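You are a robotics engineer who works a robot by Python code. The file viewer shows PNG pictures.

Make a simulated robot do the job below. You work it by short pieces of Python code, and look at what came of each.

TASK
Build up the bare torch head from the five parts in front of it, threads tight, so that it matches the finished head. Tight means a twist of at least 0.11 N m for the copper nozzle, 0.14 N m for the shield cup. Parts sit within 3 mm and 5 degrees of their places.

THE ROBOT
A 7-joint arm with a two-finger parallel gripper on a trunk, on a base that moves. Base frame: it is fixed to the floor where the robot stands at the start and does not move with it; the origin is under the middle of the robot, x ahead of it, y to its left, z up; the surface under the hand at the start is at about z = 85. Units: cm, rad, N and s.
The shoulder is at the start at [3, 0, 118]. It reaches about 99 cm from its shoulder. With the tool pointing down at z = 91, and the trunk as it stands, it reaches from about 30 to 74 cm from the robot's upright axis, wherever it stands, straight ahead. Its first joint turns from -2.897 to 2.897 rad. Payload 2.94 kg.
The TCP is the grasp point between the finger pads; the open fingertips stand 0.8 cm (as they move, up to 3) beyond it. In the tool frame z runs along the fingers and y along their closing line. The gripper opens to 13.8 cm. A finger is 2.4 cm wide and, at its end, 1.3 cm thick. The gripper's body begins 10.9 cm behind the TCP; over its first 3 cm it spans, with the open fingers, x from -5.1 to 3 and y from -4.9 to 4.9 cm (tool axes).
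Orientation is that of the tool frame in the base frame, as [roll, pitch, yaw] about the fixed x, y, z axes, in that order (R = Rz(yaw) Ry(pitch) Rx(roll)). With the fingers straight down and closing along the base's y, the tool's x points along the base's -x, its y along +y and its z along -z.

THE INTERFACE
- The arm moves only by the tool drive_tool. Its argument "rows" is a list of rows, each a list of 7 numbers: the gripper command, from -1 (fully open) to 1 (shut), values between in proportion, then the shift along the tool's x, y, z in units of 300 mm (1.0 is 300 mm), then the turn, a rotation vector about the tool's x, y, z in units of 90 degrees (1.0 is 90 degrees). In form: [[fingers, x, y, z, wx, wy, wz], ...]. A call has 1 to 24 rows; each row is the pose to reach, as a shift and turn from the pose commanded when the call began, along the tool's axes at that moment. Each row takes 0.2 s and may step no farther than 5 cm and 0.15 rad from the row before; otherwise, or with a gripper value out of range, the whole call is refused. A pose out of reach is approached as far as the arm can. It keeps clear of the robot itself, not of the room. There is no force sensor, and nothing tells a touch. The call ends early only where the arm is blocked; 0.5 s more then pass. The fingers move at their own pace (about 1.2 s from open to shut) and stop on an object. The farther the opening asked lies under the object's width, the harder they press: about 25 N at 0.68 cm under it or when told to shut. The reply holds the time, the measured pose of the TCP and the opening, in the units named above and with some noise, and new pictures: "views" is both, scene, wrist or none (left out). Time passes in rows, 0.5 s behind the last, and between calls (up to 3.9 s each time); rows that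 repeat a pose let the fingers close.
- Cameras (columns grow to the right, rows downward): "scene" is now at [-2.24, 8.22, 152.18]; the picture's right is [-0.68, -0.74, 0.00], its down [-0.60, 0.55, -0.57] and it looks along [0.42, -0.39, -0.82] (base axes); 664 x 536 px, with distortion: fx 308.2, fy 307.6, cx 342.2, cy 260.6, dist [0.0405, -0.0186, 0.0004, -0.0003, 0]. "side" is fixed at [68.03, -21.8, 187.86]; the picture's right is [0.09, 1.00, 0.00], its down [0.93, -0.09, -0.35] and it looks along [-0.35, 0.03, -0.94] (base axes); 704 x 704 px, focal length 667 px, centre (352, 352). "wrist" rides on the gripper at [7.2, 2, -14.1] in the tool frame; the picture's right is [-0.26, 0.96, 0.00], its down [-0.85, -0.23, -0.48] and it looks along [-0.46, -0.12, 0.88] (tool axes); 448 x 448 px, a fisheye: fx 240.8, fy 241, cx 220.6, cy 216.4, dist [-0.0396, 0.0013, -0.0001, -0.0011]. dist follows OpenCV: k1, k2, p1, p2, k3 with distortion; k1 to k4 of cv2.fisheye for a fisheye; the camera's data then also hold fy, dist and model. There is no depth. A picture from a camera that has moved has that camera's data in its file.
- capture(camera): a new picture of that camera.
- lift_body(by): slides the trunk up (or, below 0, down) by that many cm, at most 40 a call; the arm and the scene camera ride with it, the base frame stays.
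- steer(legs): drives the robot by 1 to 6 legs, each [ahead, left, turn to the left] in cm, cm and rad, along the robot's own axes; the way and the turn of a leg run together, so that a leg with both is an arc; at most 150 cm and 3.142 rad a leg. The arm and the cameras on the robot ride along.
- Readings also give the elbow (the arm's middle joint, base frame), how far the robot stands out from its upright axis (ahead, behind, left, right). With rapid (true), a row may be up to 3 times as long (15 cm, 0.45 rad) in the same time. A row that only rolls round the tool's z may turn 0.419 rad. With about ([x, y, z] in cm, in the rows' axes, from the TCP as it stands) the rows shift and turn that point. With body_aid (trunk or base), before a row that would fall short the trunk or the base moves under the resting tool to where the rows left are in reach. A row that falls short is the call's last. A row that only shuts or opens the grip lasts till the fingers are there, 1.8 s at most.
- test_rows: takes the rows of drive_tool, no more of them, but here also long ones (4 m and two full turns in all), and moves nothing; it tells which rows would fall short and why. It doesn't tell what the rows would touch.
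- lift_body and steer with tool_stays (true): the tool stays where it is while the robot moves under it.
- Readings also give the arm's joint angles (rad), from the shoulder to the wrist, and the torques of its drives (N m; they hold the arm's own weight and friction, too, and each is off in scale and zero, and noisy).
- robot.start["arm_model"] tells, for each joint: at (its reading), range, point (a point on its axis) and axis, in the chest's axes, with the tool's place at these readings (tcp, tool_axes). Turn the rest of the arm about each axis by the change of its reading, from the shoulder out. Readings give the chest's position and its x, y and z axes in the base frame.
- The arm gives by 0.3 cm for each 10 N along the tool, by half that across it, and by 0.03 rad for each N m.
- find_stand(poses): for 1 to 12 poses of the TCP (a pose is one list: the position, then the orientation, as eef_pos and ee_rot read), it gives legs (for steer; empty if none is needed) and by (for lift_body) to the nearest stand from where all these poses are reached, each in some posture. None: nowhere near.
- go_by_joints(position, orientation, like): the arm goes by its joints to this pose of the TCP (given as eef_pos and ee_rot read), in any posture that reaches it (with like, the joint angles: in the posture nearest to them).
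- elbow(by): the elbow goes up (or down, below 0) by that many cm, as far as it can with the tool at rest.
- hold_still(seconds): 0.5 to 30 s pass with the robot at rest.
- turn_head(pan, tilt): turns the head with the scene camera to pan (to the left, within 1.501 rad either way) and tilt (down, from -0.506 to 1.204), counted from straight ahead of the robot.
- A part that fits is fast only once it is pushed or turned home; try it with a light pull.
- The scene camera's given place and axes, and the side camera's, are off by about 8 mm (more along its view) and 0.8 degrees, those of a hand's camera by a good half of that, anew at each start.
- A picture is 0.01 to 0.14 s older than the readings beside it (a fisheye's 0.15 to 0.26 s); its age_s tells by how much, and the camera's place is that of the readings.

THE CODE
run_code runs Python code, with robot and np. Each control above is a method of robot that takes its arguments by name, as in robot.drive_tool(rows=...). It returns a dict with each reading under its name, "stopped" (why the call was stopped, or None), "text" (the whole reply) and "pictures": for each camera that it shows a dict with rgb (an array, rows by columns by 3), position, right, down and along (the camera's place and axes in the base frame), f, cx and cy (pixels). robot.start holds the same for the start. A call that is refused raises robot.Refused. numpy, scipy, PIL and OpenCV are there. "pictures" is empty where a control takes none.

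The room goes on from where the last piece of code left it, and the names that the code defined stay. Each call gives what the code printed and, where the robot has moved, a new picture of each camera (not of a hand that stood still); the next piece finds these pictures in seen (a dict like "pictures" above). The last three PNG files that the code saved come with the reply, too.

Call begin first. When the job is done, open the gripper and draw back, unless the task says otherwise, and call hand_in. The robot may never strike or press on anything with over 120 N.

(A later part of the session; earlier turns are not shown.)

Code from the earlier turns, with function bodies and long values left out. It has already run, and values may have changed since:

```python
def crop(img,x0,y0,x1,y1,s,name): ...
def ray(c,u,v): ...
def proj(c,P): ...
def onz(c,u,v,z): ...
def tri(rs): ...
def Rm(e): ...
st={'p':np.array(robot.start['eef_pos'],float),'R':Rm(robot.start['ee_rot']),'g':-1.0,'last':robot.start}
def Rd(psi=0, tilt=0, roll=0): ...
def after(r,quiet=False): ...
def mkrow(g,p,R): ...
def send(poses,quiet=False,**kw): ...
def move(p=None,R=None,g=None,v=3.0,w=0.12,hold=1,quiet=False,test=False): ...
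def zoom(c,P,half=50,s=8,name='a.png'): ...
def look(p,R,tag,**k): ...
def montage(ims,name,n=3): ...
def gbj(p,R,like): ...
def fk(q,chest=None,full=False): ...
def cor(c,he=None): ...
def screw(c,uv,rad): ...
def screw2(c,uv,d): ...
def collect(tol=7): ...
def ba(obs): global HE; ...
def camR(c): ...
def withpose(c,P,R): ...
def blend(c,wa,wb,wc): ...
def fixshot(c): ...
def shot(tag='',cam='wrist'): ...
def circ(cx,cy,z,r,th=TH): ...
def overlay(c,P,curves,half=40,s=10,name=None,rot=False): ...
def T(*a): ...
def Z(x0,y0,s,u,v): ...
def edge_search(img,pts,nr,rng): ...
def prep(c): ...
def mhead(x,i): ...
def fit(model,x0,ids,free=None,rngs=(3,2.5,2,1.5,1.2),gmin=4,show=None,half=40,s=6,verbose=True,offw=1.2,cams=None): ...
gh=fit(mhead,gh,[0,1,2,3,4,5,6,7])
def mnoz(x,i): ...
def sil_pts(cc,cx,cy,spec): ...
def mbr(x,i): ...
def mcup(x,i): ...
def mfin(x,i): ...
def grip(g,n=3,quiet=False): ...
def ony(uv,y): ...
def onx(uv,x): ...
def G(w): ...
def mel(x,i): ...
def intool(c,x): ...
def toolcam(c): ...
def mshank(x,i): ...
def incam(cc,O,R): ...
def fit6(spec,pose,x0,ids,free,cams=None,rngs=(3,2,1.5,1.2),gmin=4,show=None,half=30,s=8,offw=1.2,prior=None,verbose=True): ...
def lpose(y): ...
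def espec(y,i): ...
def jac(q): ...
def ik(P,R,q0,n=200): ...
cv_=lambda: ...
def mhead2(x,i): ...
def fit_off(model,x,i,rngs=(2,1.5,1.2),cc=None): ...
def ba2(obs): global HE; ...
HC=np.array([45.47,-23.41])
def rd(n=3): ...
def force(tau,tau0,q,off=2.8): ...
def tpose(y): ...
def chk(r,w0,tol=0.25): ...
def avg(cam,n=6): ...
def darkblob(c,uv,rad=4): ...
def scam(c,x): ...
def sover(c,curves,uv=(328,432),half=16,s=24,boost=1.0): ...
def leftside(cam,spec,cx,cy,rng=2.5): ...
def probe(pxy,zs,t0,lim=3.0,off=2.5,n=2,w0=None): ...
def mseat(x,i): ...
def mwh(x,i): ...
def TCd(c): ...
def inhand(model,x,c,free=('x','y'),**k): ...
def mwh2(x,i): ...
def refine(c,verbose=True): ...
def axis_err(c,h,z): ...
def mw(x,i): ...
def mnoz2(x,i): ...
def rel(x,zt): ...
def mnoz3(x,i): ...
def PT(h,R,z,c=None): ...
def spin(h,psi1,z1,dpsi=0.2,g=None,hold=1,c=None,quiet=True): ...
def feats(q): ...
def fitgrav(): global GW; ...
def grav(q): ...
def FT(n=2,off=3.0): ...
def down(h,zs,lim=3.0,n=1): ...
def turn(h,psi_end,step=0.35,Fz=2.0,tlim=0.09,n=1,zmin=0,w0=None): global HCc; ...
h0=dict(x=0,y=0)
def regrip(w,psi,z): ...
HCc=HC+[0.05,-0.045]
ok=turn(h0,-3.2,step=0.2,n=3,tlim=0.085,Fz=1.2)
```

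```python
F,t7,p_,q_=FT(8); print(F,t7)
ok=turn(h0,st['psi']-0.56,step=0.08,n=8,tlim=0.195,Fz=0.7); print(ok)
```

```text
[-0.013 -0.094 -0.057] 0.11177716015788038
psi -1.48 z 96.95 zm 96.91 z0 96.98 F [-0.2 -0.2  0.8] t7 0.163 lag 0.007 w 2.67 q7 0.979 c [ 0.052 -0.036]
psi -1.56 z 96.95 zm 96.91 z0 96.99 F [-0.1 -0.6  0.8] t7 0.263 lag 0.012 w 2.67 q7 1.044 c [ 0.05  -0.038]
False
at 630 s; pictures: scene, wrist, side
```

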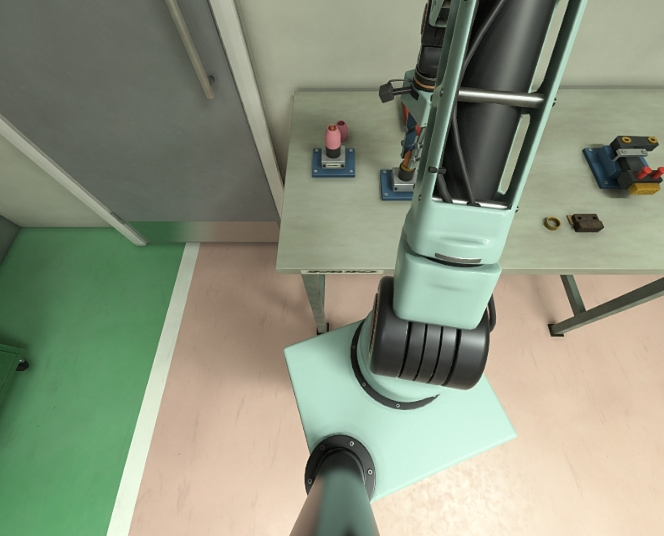

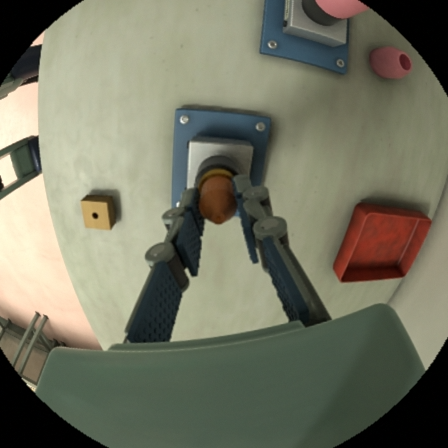

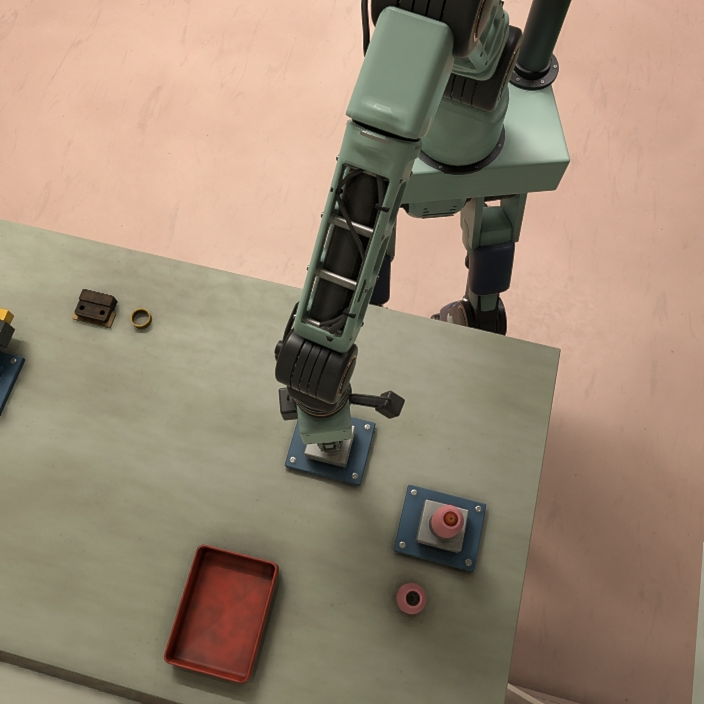

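```python
F,t7,p_,q_=FT(6); print(F,t7)
grip(G(2.4),2,True); grip(G(3.2),2,True); grip(G(5),3,True); print(FT(4)[:2])
move(np.r_[HC,102.5],v=1,quiet=True); spin(h0,0.0,103,0.3)
m1=look([48,-24.3,101.5],Rd(0.5,0.55),'noz'); 
def mn4(x,i): return [('c',x['z0'],1.345,'near'),('s',x['z0'],1.345,x['z0']+2.45,1.345),('s',x['z0']+2.45,1.345,x['z0']+4.3,0.45),('c',x['z0']+4.3,0.14,'full'),('c',gh['zk'],gh['r2'],'near'),('s',gh['zk']-2.5,gh['r3'],gh['zk'],gh['r3'])]
fit(mn4,dict(x=HC[0],y=HC[1],z0=93.45),[m1['id']],free=['z0'],offw=0.01,show='a.png',half=44,s=10,rngs=(2,1.5,1))
zoom(m1,proj(cor(m1),np.r_[HC,95])[0],44,10,'b.png')
```

```text
[-0.086 -0.684  0.295] 0.2613741043278826
(array([-0.017,  0.069,  0.257]), np.float64(-0.0015809675886460303))
t 642.9 pos [ 48.08 -24.31 101.48] err [ 0.08 -0.01 -0.02] rerr [-0.004  0.     0.005] w 5.0 q [ 1.395  0.606  0.798  1.948  0.182  0.557 -1.391]
{'x': 45.47, 'y': -23.41, 'z0': 93.455} rms 0.22 off [[-0.3, -0.6]]
b.png shot 79 origin 181 81 scale 10
at 643 s; pictures: scene, wrist, side, a.png, b.png
```

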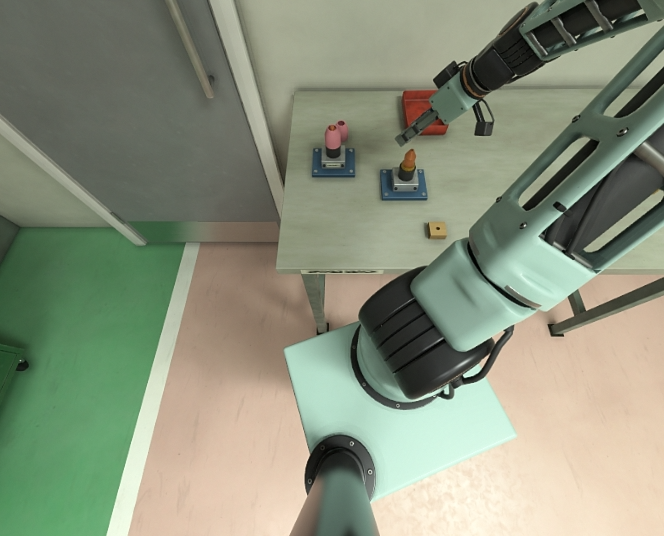

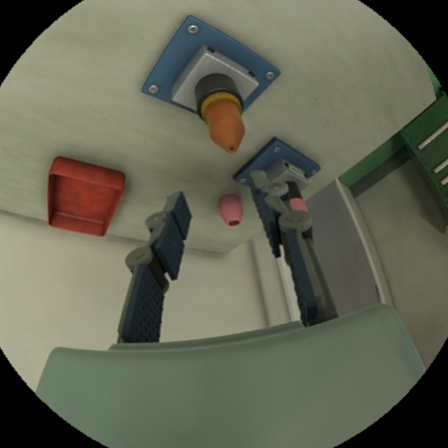

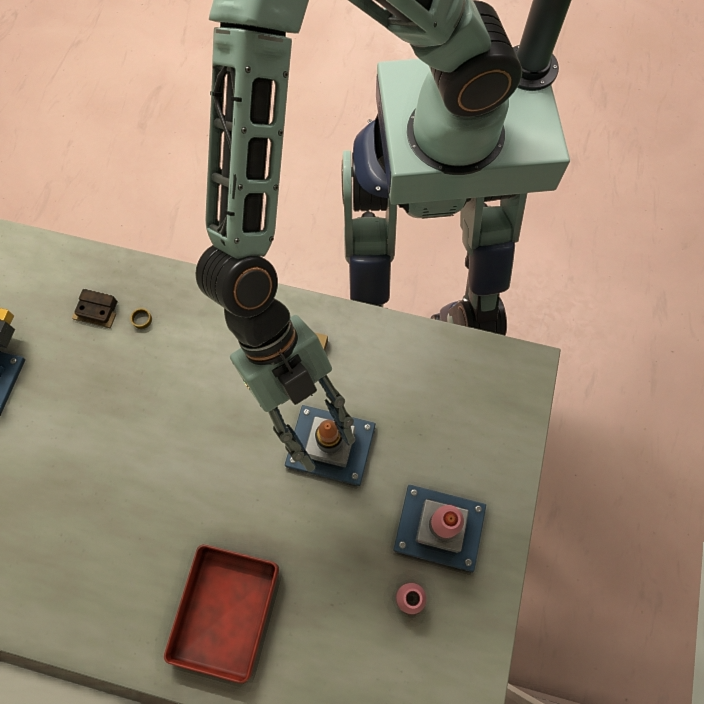

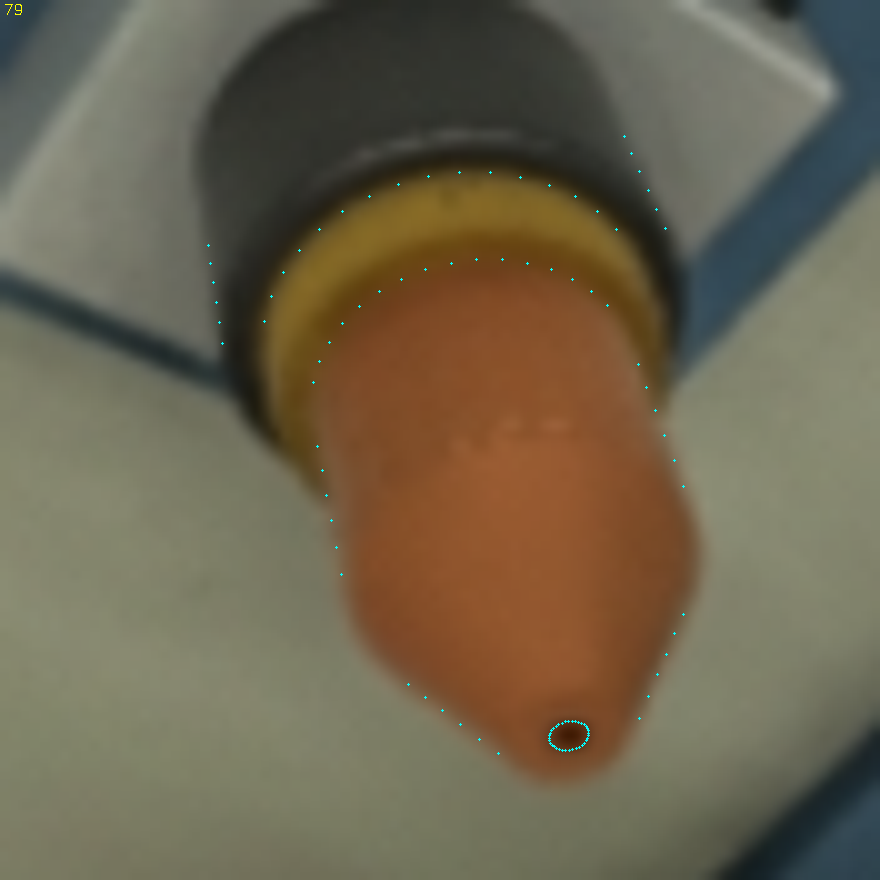

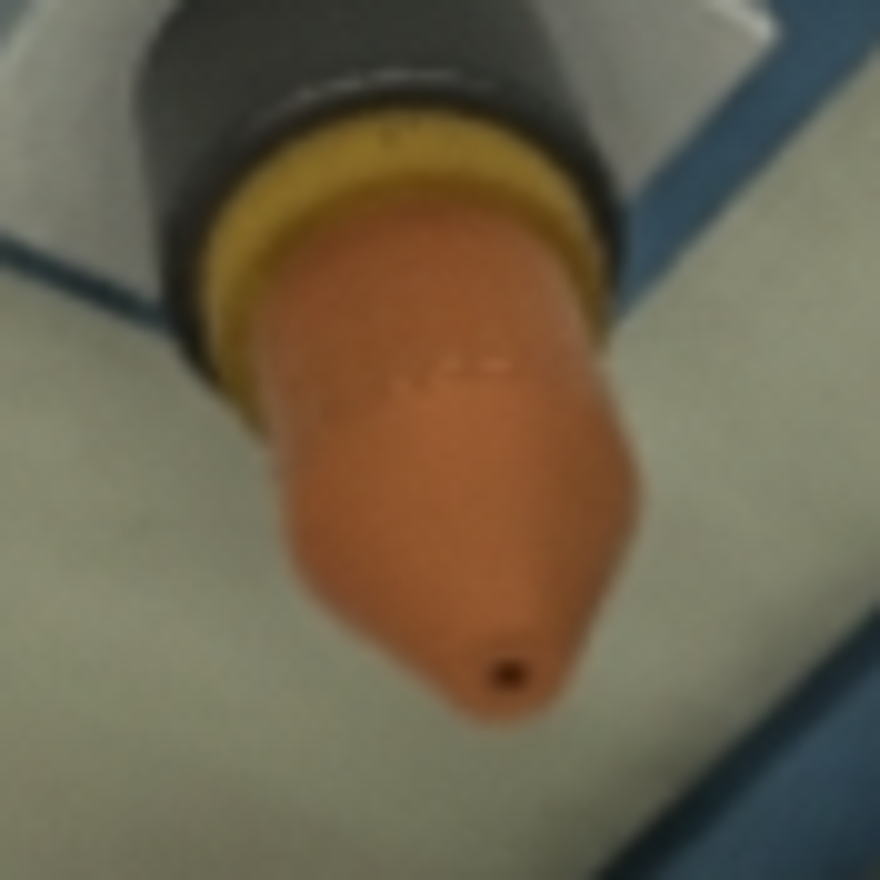

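```python
move([46,-26,105],Rd(0.3,0.2),quiet=True)
BC=np.array([21.23,-52.89])
move([30,-42,104],Rd(0),quiet=True); move(np.r_[BC,100],Rd(0),quiet=True)
b1=look(np.r_[BC,94],Rd(0.2),'br',v=2); b2=look(np.r_[BC,94],Rd(-0.9),'br'); b3=look(np.r_[BC,93],Rd(-1.97),'br')
def mbr2(x,i):
    return [('c',x['z1'],x['r'],'far'),('c',x['z1'],x['rh'],'full'),('c',x['z0'],x['r'],np.linspace(-.8,.8,10))]
gb2=fit(mbr2,dict(x=21.23,y=-52.89,z0=85.0,z1=86.2,r=1.67,rh=1.41),[b1['id'],b2['id'],b3['id']],free=['x','y','z0','z1','r','rh'],show='a.png',half=30,s=8,rngs=(1.0,0.9,0.8))
```

```text
t 649.7 pos [ 21.38 -52.82  93.91] err [ 0.15  0.07 -0.09] rerr [-0.001  0.001  0.004] w 5.0 q [ 1.414  0.778  0.258  1.529 -0.237  0.867 -1.274]
t 652.6 pos [ 21.17 -52.88  94.  ] err [-0.06  0.01  0.  ] rerr [-0.003 -0.003  0.002] w 5.0 q [ 1.246  0.763  0.01   1.527 -0.007  0.85  -0.337]
t 655.4 pos [ 21.31 -52.8   93.02] err [0.08 0.09 0.02] rerr [-0.003 -0.002  0.002] w 5.0 q [ 1.068  0.792 -0.251  1.532  0.241  0.845  0.562]
{'x': 21.259, 'y': -52.996, 'z0': 85.053, 'z1': 86.036, 'r': 1.665, 'rh': 1.408} rms 0.18 off [[-0.1, 0.2], [0.0, -0.3], [0.1, 0.1]]
at 656 s; pictures: scene, wrist, side, a.png
```

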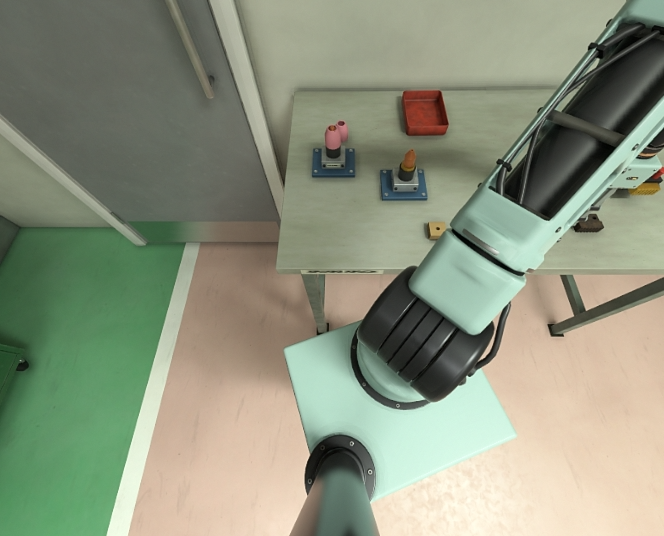

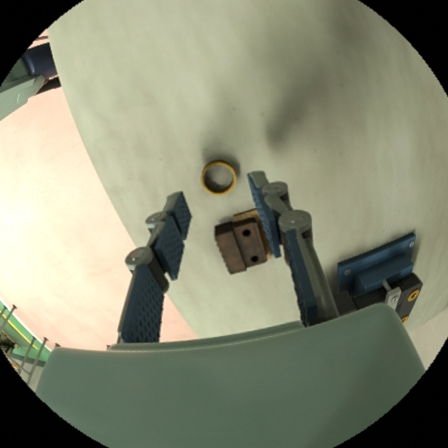

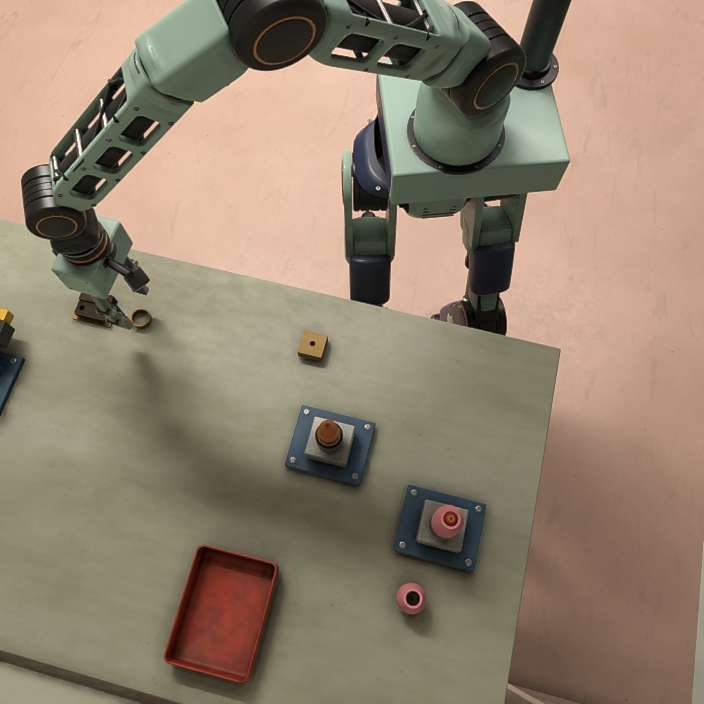

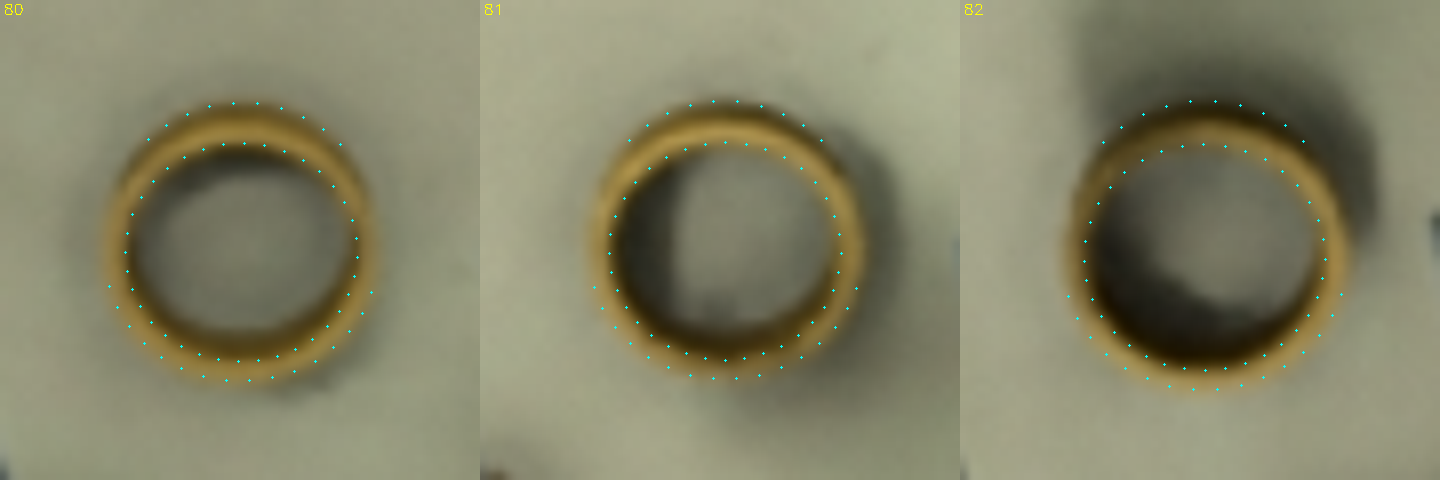

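```python
Rb=Rd(-1.97); st['psi']=-1.97
move([21.25,-52.96,88.8],v=0.8,quiet=True); t0_,p_,q_=rd(2)
probe(st['p'].copy(),[88.4,88.25,88.15],t0_,lim=1.5,off=3,n=1)
b4=shot('br'); hb=inhand(mbr2,dict(x=0,y=0.05,z0=85-88.15,z1=86.1-88.15,r=1.665,rh=1.408),b4,rngs=(1.5,1,0.8))
d_=Rb@np.array([-hb['x'],hb['y']-0.047,0])
if np.linalg.norm(d_)>0.08:
    b4=look(st['p']+d_*0.8,Rb,'br'); hb=inhand(mbr2,hb|dict(x=0,y=0.05),b4,rngs=(1.5,1,0.8))
grip(G(3.9),2,True); grip(G(3.4),2); grip(G(3.0),2); r=grip(1.0,3); wb=r['gripper_width']; t_,p_,q_=rd(1); print(force(t_,t0_,q_))
chk(move(st['p']+[0,0,1.5],v=0.4),wb); b5=shot('br')
def mbr3(x,i): return [('c',x['z1'],x['r'],np.pi+np.linspace(-.9,.6,10)),('c',x['z1'],x['rh'],np.linspace(-1.1,.8,12)),('c',x['z1'],x['rh'],np.pi+np.linspace(-1.1,.8,12)),('c',x['z0'],x['r'],np.linspace(-.8,.6,10))]
hb2=inhand(mbr3,hb,b5,rngs=(1.2,1,0.8),show='a.png',half=34,s=11)
```

```text
88.4 pos [ 21.18 -53.07  88.46] F [ 0.  -0.1 -0.3] t7 -0.04 w 5.0
88.25 pos [ 21.24 -53.05  88.19] F [ 0.1 -0.1  0.1] t7 -0.03 w 5.0
88.15 pos [ 21.34 -52.99  88.17] F [-0.  -0.  -0.1] t7 -0.02 w 5.0
{'x': 0.053, 'y': 0.019, 'z0': -3.15, 'z1': -2.05, 'r': 1.665, 'rh': 1.408} rms 0.2 off [[0.0, -0.0]]
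t 663.4 pos [ 21.33 -52.99  88.18] err [ 0.08 -0.03  0.03] rerr [-0.002 -0.001  0.005] w 3.48 q [ 1.082  0.881 -0.232  1.525  0.262  0.761  0.543]
t 664.6 pos [ 21.34 -52.99  88.18] err [ 0.09 -0.03  0.03] rerr [-0.002 -0.001  0.005] w 3.29 q [ 1.082  0.881 -0.232  1.525  0.262  0.761  0.543]
t 665.6 pos [ 21.34 -52.99  88.18] err [ 0.09 -0.03  0.03] rerr [-0.002 -0.001  0.005] w 3.29 q [ 1.082  0.881 -0.232  1.525  0.262  0.761  0.543]
[ 0.007 -0.171  0.144]
t 667.3 pos [ 21.23 -52.89  89.74] err [-0.02  0.07  0.09] rerr [-0.002 -0.001  0.005] w 3.29 q [ 1.075  0.853 -0.239  1.529  0.257  0.785  0.548]
{'x': 0.056, 'y': 0.018, 'z0': -3.15, 'z1': -2.05, 'r': 1.665, 'rh': 1.408} rms 0.22 off [[0.0, -0.0]]
at 667 s; pictures: scene, wrist, side, a.png
```

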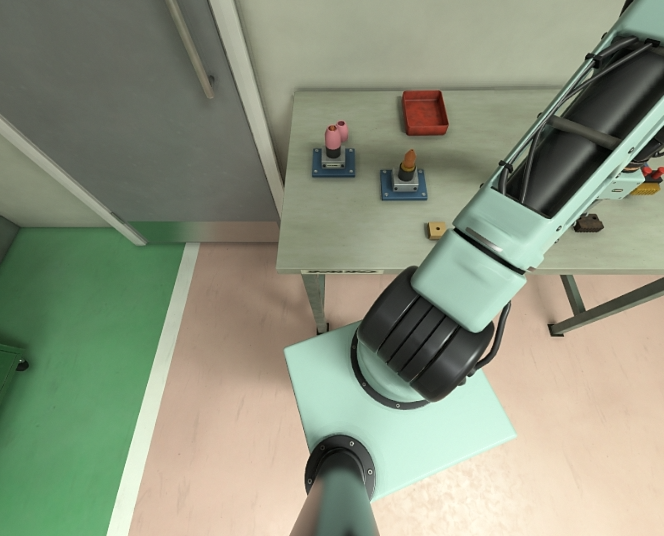

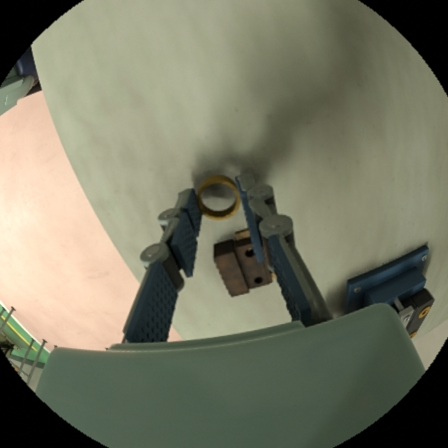

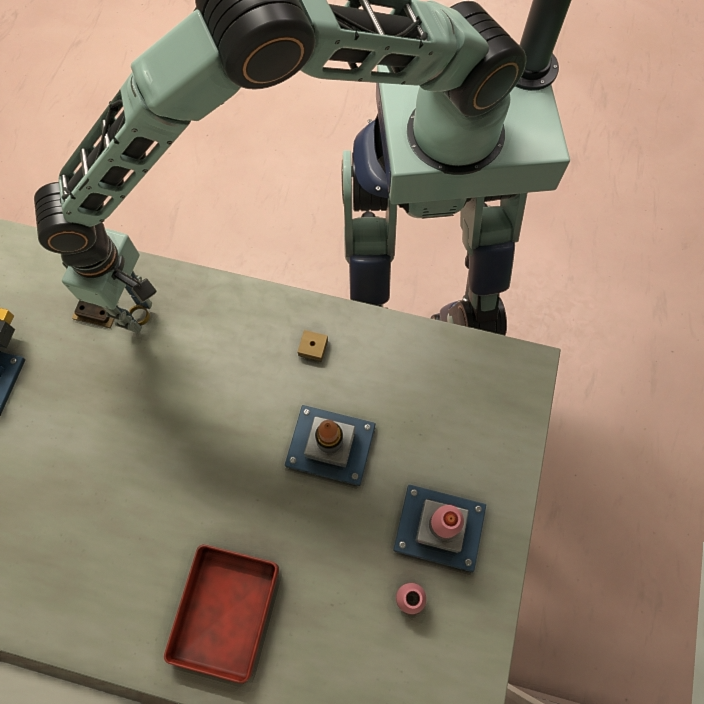

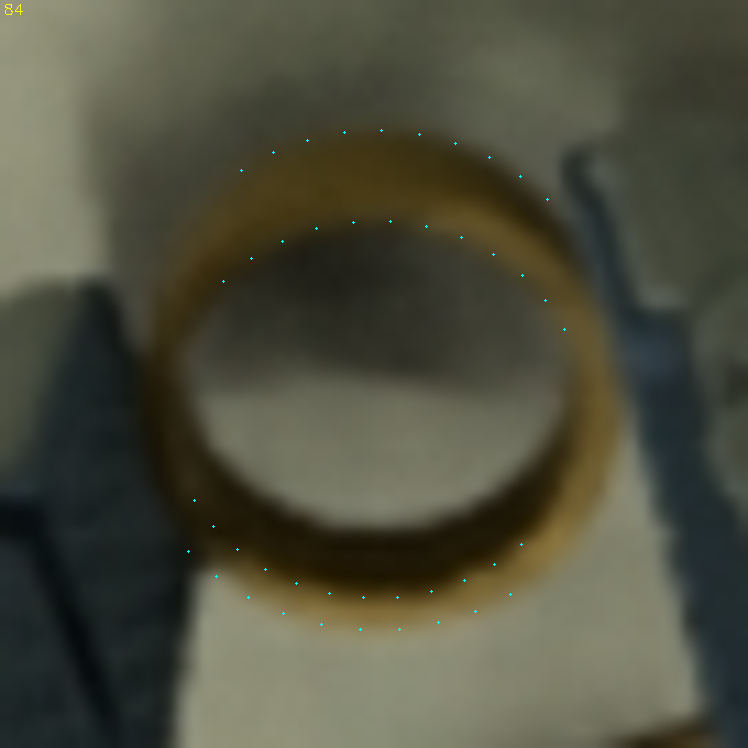

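```python
chk(move([36,-38,90],Rd(-0.5),v=1.5,w=0.1,quiet=True),wb); st['psi']=-0.5
chk(move([40,-32,101.8],v=1.5,quiet=True),wb)
hbc=dict(x=0.045,y=0.0); HCc=HC+[0.02,-0.04]
chk(move(PT(hbc,Rd(-0.5),101.8,HCc),v=1.2,quiet=True),wb)
b6=look(PT(hbc,Rd(-0.5),100.2,HCc),Rd(-0.5),'br',v=0.4); hb3=inhand(mbr3,hb2,b6,rngs=(1.2,1,0.8)); e_=axis_err(b6,hb2,3.15)
overlay(b6,np.r_[HC,96],cv_()[2:],40,11,'a.png')
if np.linalg.norm(e_)<0.15:
    HCc=HCc-0.5*e_
    down(hbc,[99.7,99.4,99.2,99.05,98.9,98.7,98.4,98.0,97.6,97.2,96.9,96.75,96.65,96.55,96.45,96.35],lim=3.2)
b7=shot('br'); zoom(b7,(219,200),40,11,'b.png')
```

```text
t 676.7 pos [ 45.52 -23.49 100.11] err [ 0.069 -0.062 -0.09 ] rerr [-0.002 -0.001 -0.003] w 3.29 q [ 0.649  0.499  0.187  1.803 -0.12   0.85   0.098]
{'x': 0.049, 'y': 0.039, 'z0': -3.15, 'z1': -2.05, 'r': 1.665, 'rh': 1.408} rms 0.22 off [[0.0, -0.0]]
screws ['h0', 'h1', 'h3', 'f0', 'f2'] res [-0.   0.1  0.  -0.1  0.1 -0.  -0.   0.1 -0.  -0. ] d [-0.011  0.007 -0.008]
part at [ 45.549 -23.396  97.029] off [0.079 0.014] tilt [ 0.001 -0.001]
99.7 pos [ 45.45 -23.55  99.73] F [0.1 0.1 0.1] t7 -0.021 w 3.29
99.4 pos [ 45.55 -23.49  99.36] F [ 0.  -0.1 -0.5] t7 -0.002 w 3.29
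99.2 pos [ 45.41 -23.42  99.32] F [ 0.1 -0.2  0.2] t7 -0.021 w 3.29
99.05 pos [ 45.46 -23.49  99.12] F [ 1.  -0.3  0.9] t7 -0.001 w 3.29
98.9 pos [ 45.45 -23.48  98.84] F [ 0.8 -0.3 -0.3] t7 -0.032 w 3.29
98.7 pos [ 45.46 -23.41  98.8 ] F [ 2.5 -0.9  1.5] t7 -0.031 w 3.29
98.4 pos [ 45.47 -23.36  98.42] F [ 0.5 -0.1 -1. ] t7 0.039 w 3.29
98.0 pos [ 45.47 -23.46  98.01] F [ 2.3 -0.7  1.2] t7 -0.01 w 3.29
97.6 pos [ 45.41 -23.41  97.66] F [ 2.3 -0.9  0.6] t7 -0.001 w 3.29
97.2 pos [ 45.46 -23.41  97.26] F [ 0.1  0.  -0.4] t7 0.029 w 3.29
96.9 pos [ 45.39 -23.46  97.02] F [-0.   0.1 -0.2] t7 -0.022 w 3.29
96.75 pos [ 45.46 -23.46  96.72] F [ 2.4 -0.5  1. ] t7 0.009 w 3.29
96.65 pos [ 45.46 -23.46  96.65] F [ 2.4 -0.8  1.5] t7 -0.001 w 3.29
96.55 pos [ 45.39 -23.45  96.52] F [ 2.5 -0.7  0.2] t7 -0.041 w 3.29
96.45 pos [ 45.39 -23.46  96.52] F [ 0.9 -0.   3.4] t7 -0.041 w 3.29
b.png shot 86 origin 179 160 scale 11
at 694 s; pictures: scene, wrist, side, a.png, b.png
```

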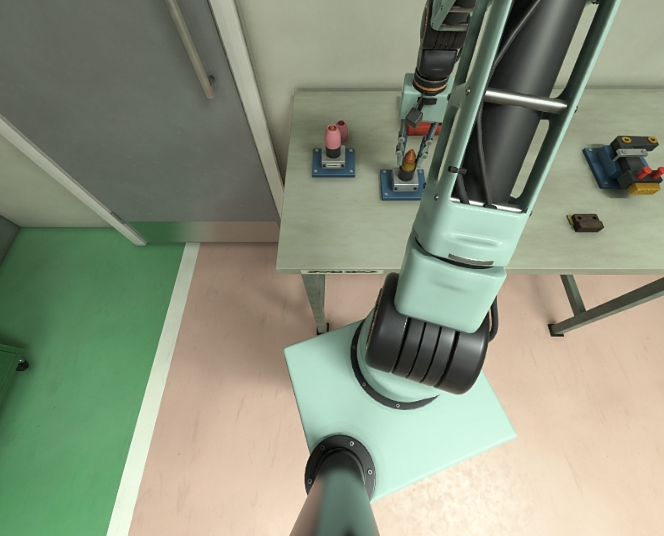

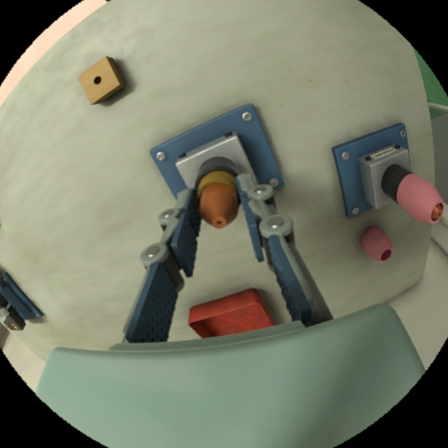

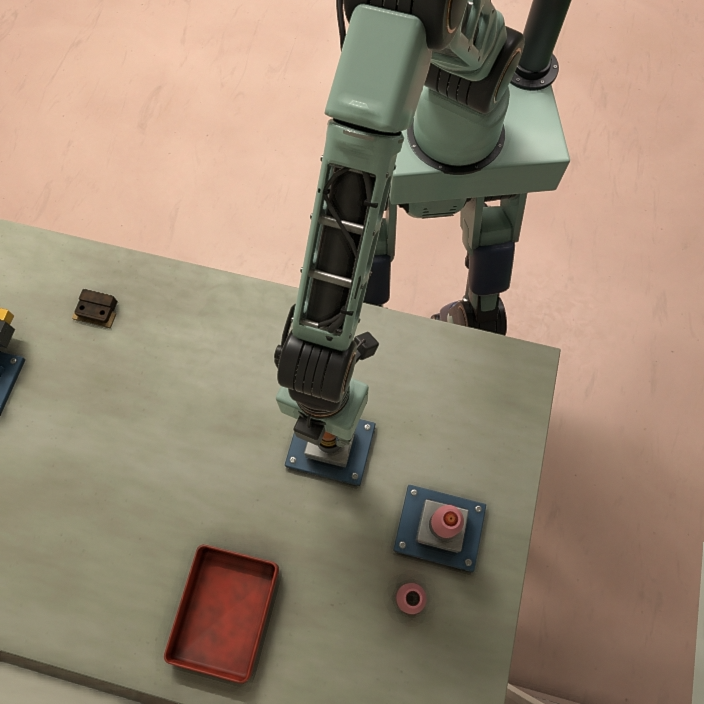

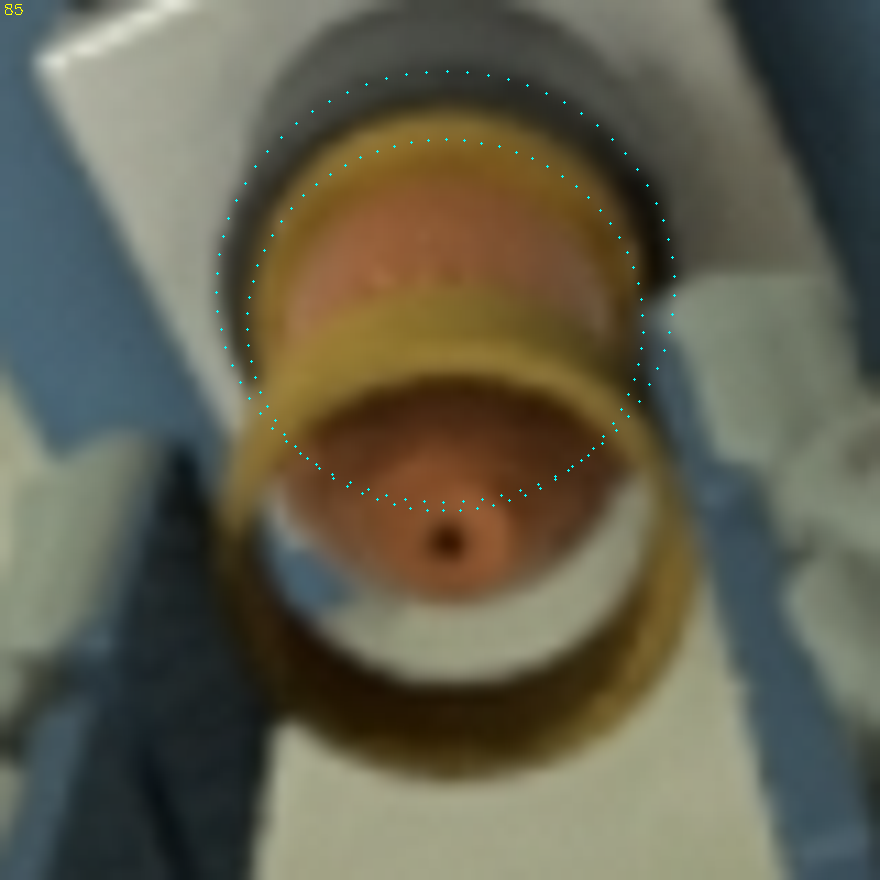

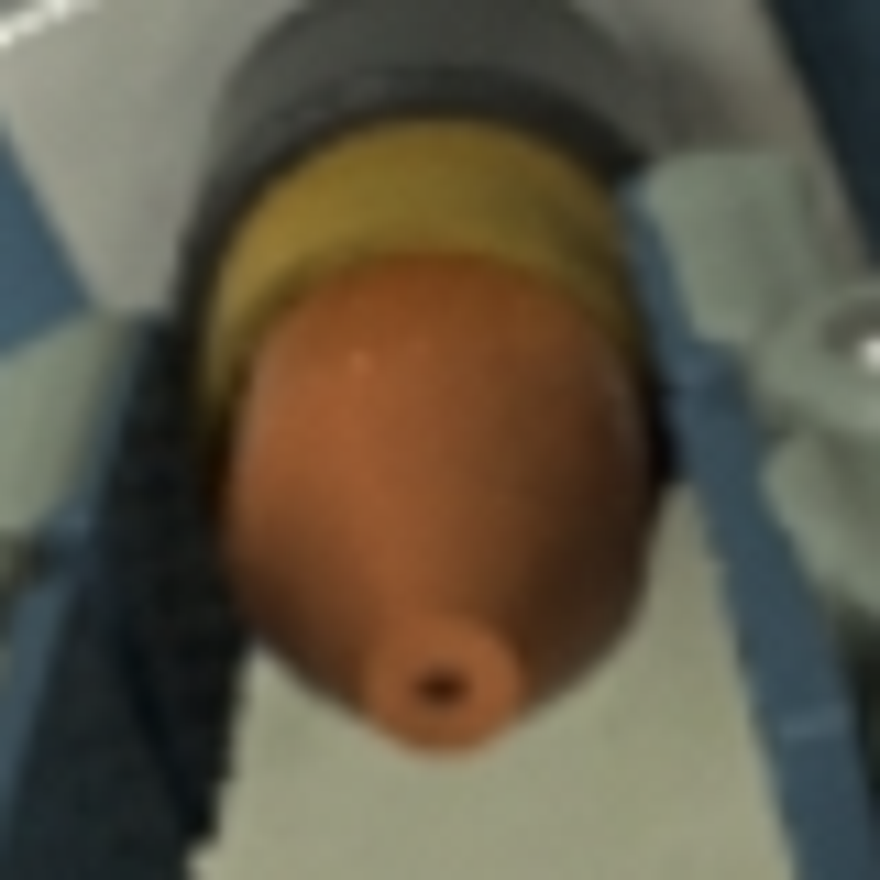

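```python
HCc=HCc+np.array([0.95,-0.3])*0.075
down(hbc,[96.7,96.55,96.3],lim=12,n=2)
down(hbc,[96.55,96.7,96.52],lim=12,n=2)
grip(G(3.0),2,True); grip(G(3.8),2,True); grip(G(5.5),3,True)
move(np.r_[HC,102.5],v=0.8,quiet=True); spin(h0,0.0,103,0.3)
m2=look([48,-24.3,101.5],Rd(0.5,0.55),'br')
m3=look([48,-20,100.5],Rd(1.0,0.95),'br')
montage([zoom(m_,proj(cor(m_),np.r_[HC,95])[0],44,8,None) for m_ in (m2,m3)],'a.png')
```

```text
96.7 pos [ 45.49 -23.3   96.62] F [ 0.3 -0.1 -0.6] t7 0.003 w 3.29
96.55 pos [ 45.445 -23.34   96.53 ] F [0.1 0.1 0.4] t7 0.004 w 3.29
96.3 pos [ 45.44 -23.34  96.53] F [-0.4  0.2  4.5] t7 -0.01 w 3.29
96.55 pos [ 45.44 -23.34  96.53] F [ 0.1 -0.   0.1] t7 0.009 w 3.29
96.7 pos [ 45.57  -23.51   96.715] F [ 0.  0. -0.] t7 -0.027 w 3.29
96.52 pos [ 45.45 -23.47  96.61] F [ 0.  -0.2  0.1] t7 -0.001 w 3.29
Traceback (most recent call last):
  File "code68", line 6, in <module>
    move(np.r_[HC,102.5],v=0.8,quiet=True); spin(h0,0.0,103,0.3)
                                            ~~~~^^^^^^^^^^^^^^^^
  File "code55", line 10, in spin
    r=send(poses[i:i+m],quiet=True)
  File "code4", line 21, in send
    r=robot.drive_tool(rows=rows,**kw)
Refused: row 1 steps farther than a row can; nothing moved
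at 708 s; pictures: scene, wrist, side
```

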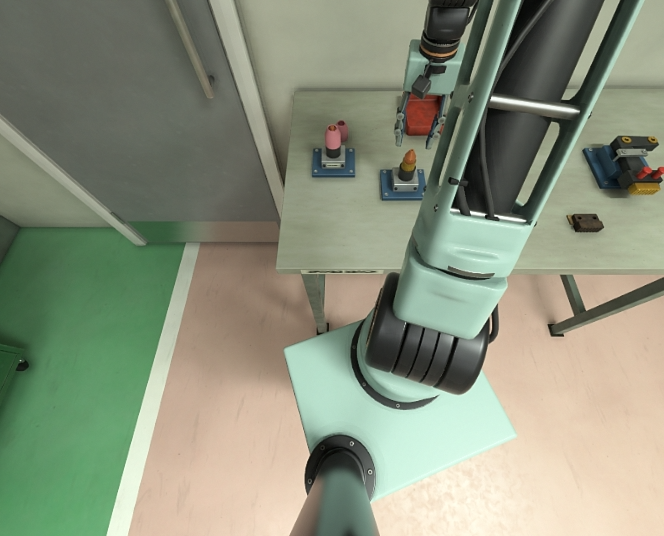

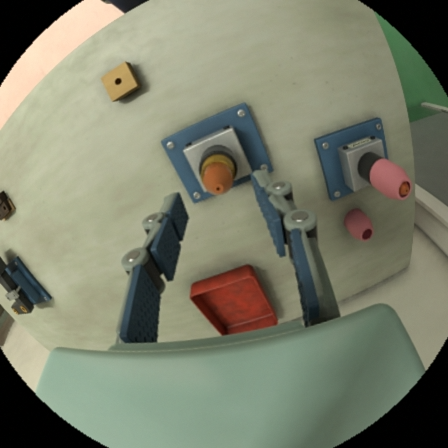

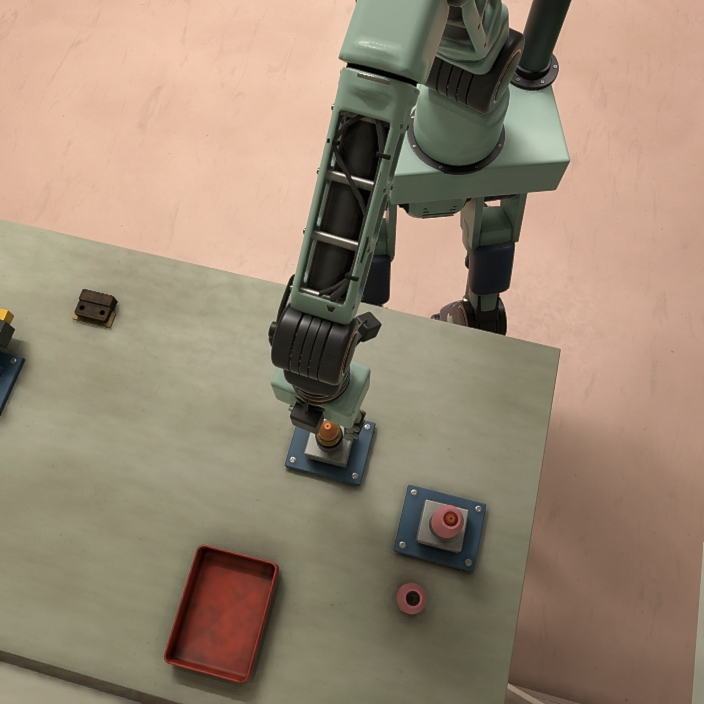

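```python
move(np.r_[HC,103],Rd(0.2),quiet=True)
m2=look([48,-24.3,101.5],Rd(0.5,0.55),'br')
m3=look([48,-20,100.8],Rd(1.0,0.95),'br')
montage([zoom(m_,proj(cor(m_),np.r_[HC,95])[0],44,8,None) for m_ in (m2,m3)],'a.png')
def mb4(x,i): return [('c',x['z1'],1.665,np.r_[np.linspace(1.6,1.9,4),-np.linspace(1.6,1.9,4)]),('c',x['z1'],1.38,'near'),('s',94.9,1.345,95.9,1.345),('s',95.9,1.345,97.75,0.45),('c',97.75,0.14,'full'),('c',gh['zk'],gh['r2'],'near'),('s',gh['zk']-2.5,gh['r3'],gh['zk'],gh['r3'])]
fit(mb4,dict(x=HC[0],y=HC[1],z1=94.5),[m2['id'],m3['id']],free=['z1'],offw=0.01,show='b.png',half=44,s=8,rngs=(2,1.5,1))
```

```text
t 711.4 pos [ 47.95 -24.34 101.62] err [-0.05 -0.04  0.12] rerr [-0.002  0.     0.001] w 5.51 q [ 1.381  0.595  0.775  1.951  0.215  0.557 -1.41 ]
t 713.7 pos [ 48.06 -19.87 100.81] err [0.06 0.13 0.01] rerr [ 0.002 -0.004  0.001] w 5.51 q [ 1.539  1.031  0.972  1.745  0.171  0.913 -1.908]
{'x': 45.47, 'y': -23.41, 'z1': 94.401} rms 0.27 off [[-0.5, 0.7], [0.6, 0.7]]
at 714 s; pictures: scene, wrist, side, a.png, b.png
```

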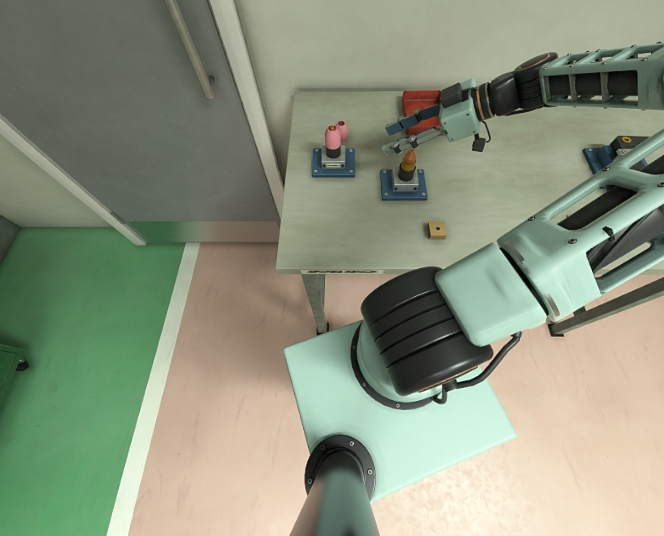

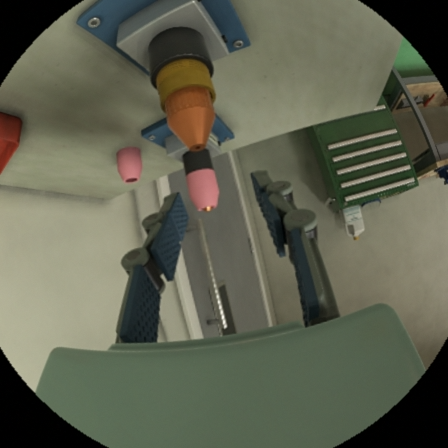

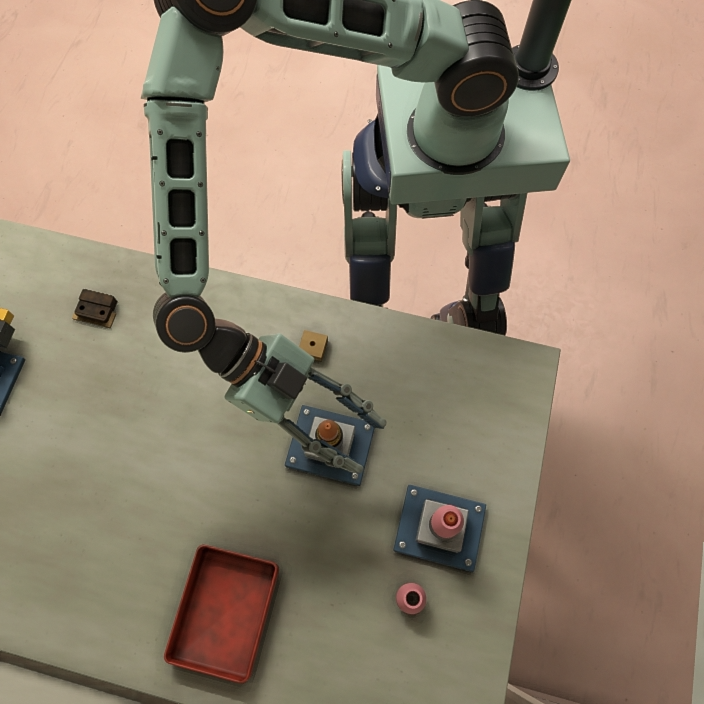

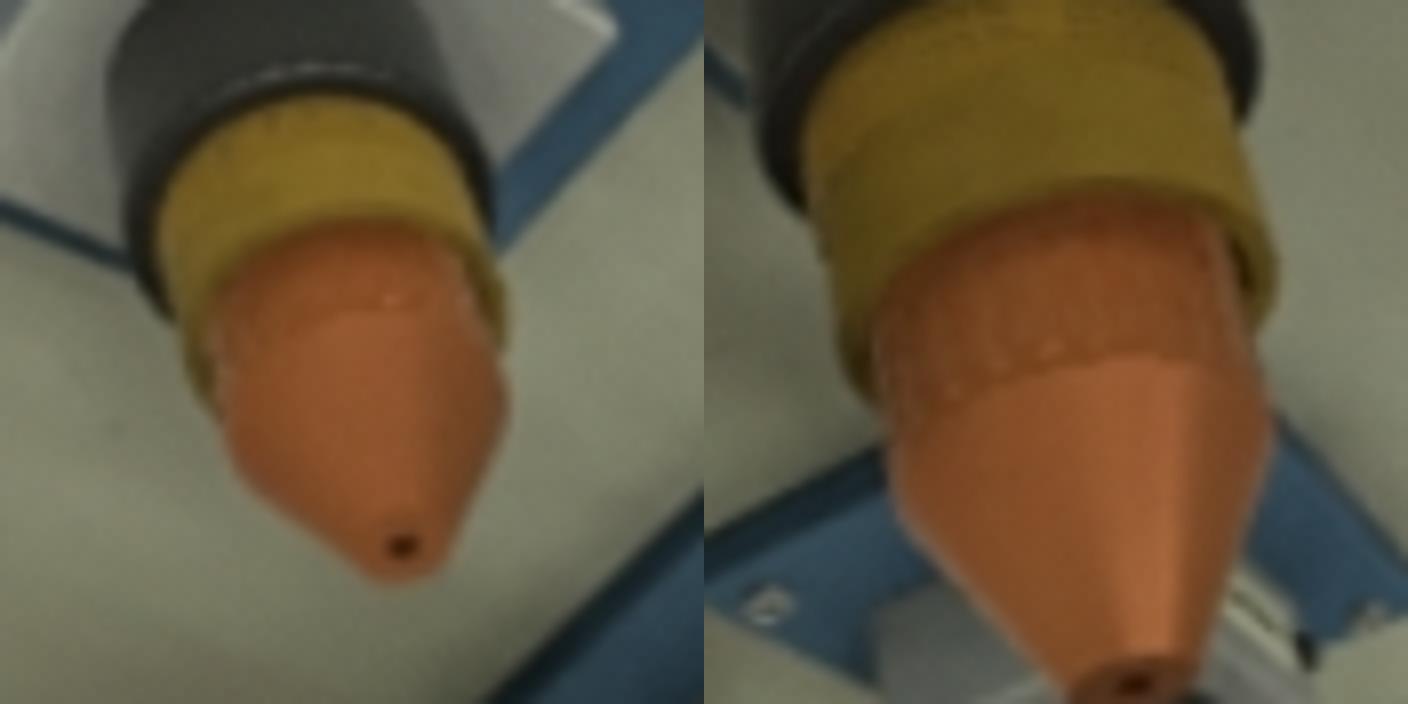

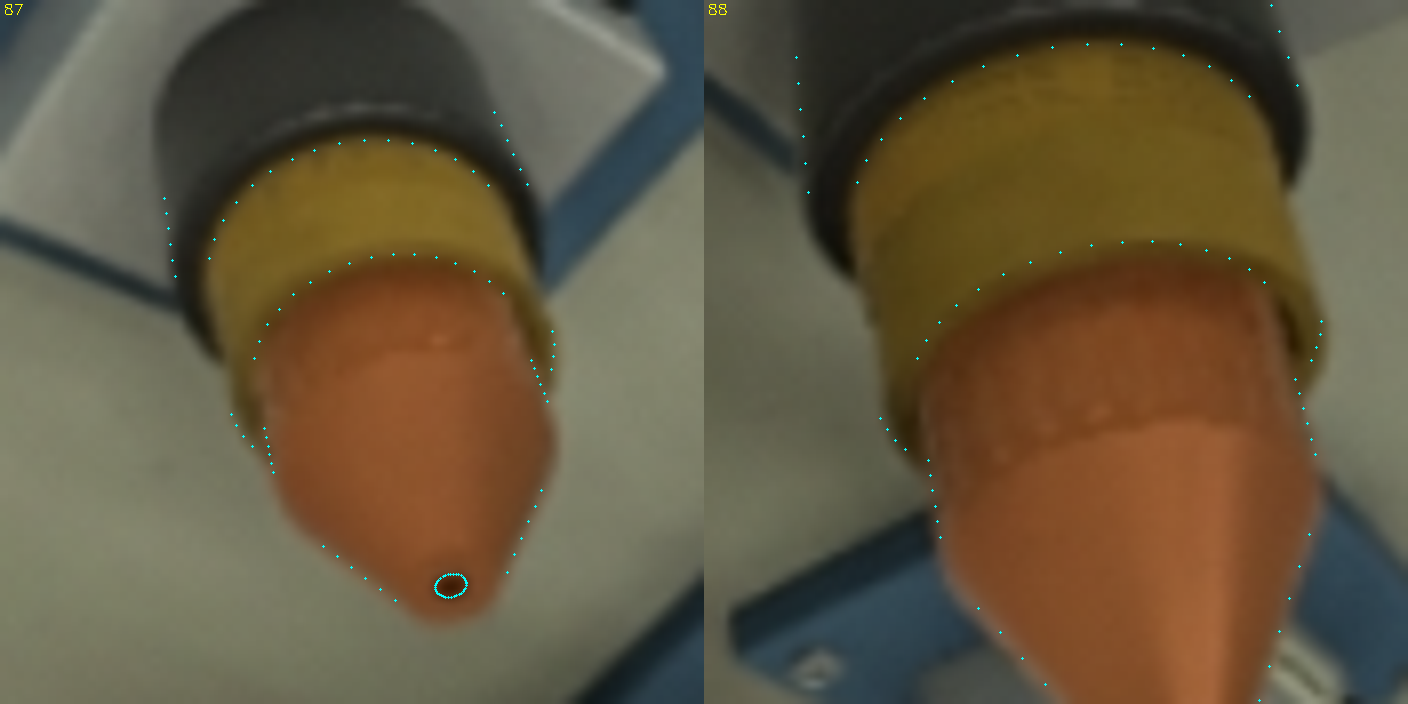

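```python
move([48,-22,106],Rd(0.5,0.5),quiet=True); move([52,-22,107],Rd(-0.54),g=G(6.5),quiet=True)
CC=np.array([68.83,-13.9])
print(move(np.r_[CC,89],test=True))
move(np.r_[CC,106],quiet=True)
k1=look(np.r_[CC,96],Rd(-0.54),'cup',v=1.5); k2=look(np.r_[CC,96],Rd(-1.2),'cup'); k3=look(np.r_[CC,96],Rd(0.1),'cup')
def mcup2(x,i):
    return [('c',x['z2'],x['rh'],'full'),('c',x['z0'],x['r'],'near'),('s',x['z0'],x['r'],x['z1'],x['r']),('c',x['z1'],x['r'],'sides')]
gc2=fit(mcup2,dict(x=68.83,y=-13.9,z0=85,z1=88.2,r=2.03,z2=89.95,rh=0.96),[k1['id'],k2['id'],k3['id']],free=['x','y','z0','z2','r','rh'],show='a.png',half=34,s=7,rngs=(1.5,1.2,1))
```

```text
every row is in reach
t 722.5 pos [ 68.9  -13.79  96.08] err [0.07 0.11 0.08] rerr [0.004 0.001 0.   ] w 6.54 q [ 0.302  1.086  0.236  0.845 -0.218  1.232  0.424]
t 724.6 pos [ 68.78 -13.74  96.01] err [-0.05  0.16  0.01] rerr [ 0.001  0.001 -0.002] w 6.54 q [ 0.251  1.077  0.106  0.85  -0.098  1.22   1.035]
t 727.8 pos [ 68.8  -13.87  95.85] err [-0.03  0.03 -0.15] rerr [0.002 0.001 0.003] w 6.54 q [ 0.335  1.093  0.316  0.85  -0.295  1.236 -0.188]
{'x': 68.864, 'y': -13.886, 'z0': 85.333, 'z1': 88.2, 'r': 2.026, 'z2': 90.099, 'rh': 0.958} rms 0.2 off [[-0.1, 0.6], [0.0, -0.9], [-0.2, -0.4]]
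at 728 s; pictures: scene, wrist, side, a.png
```

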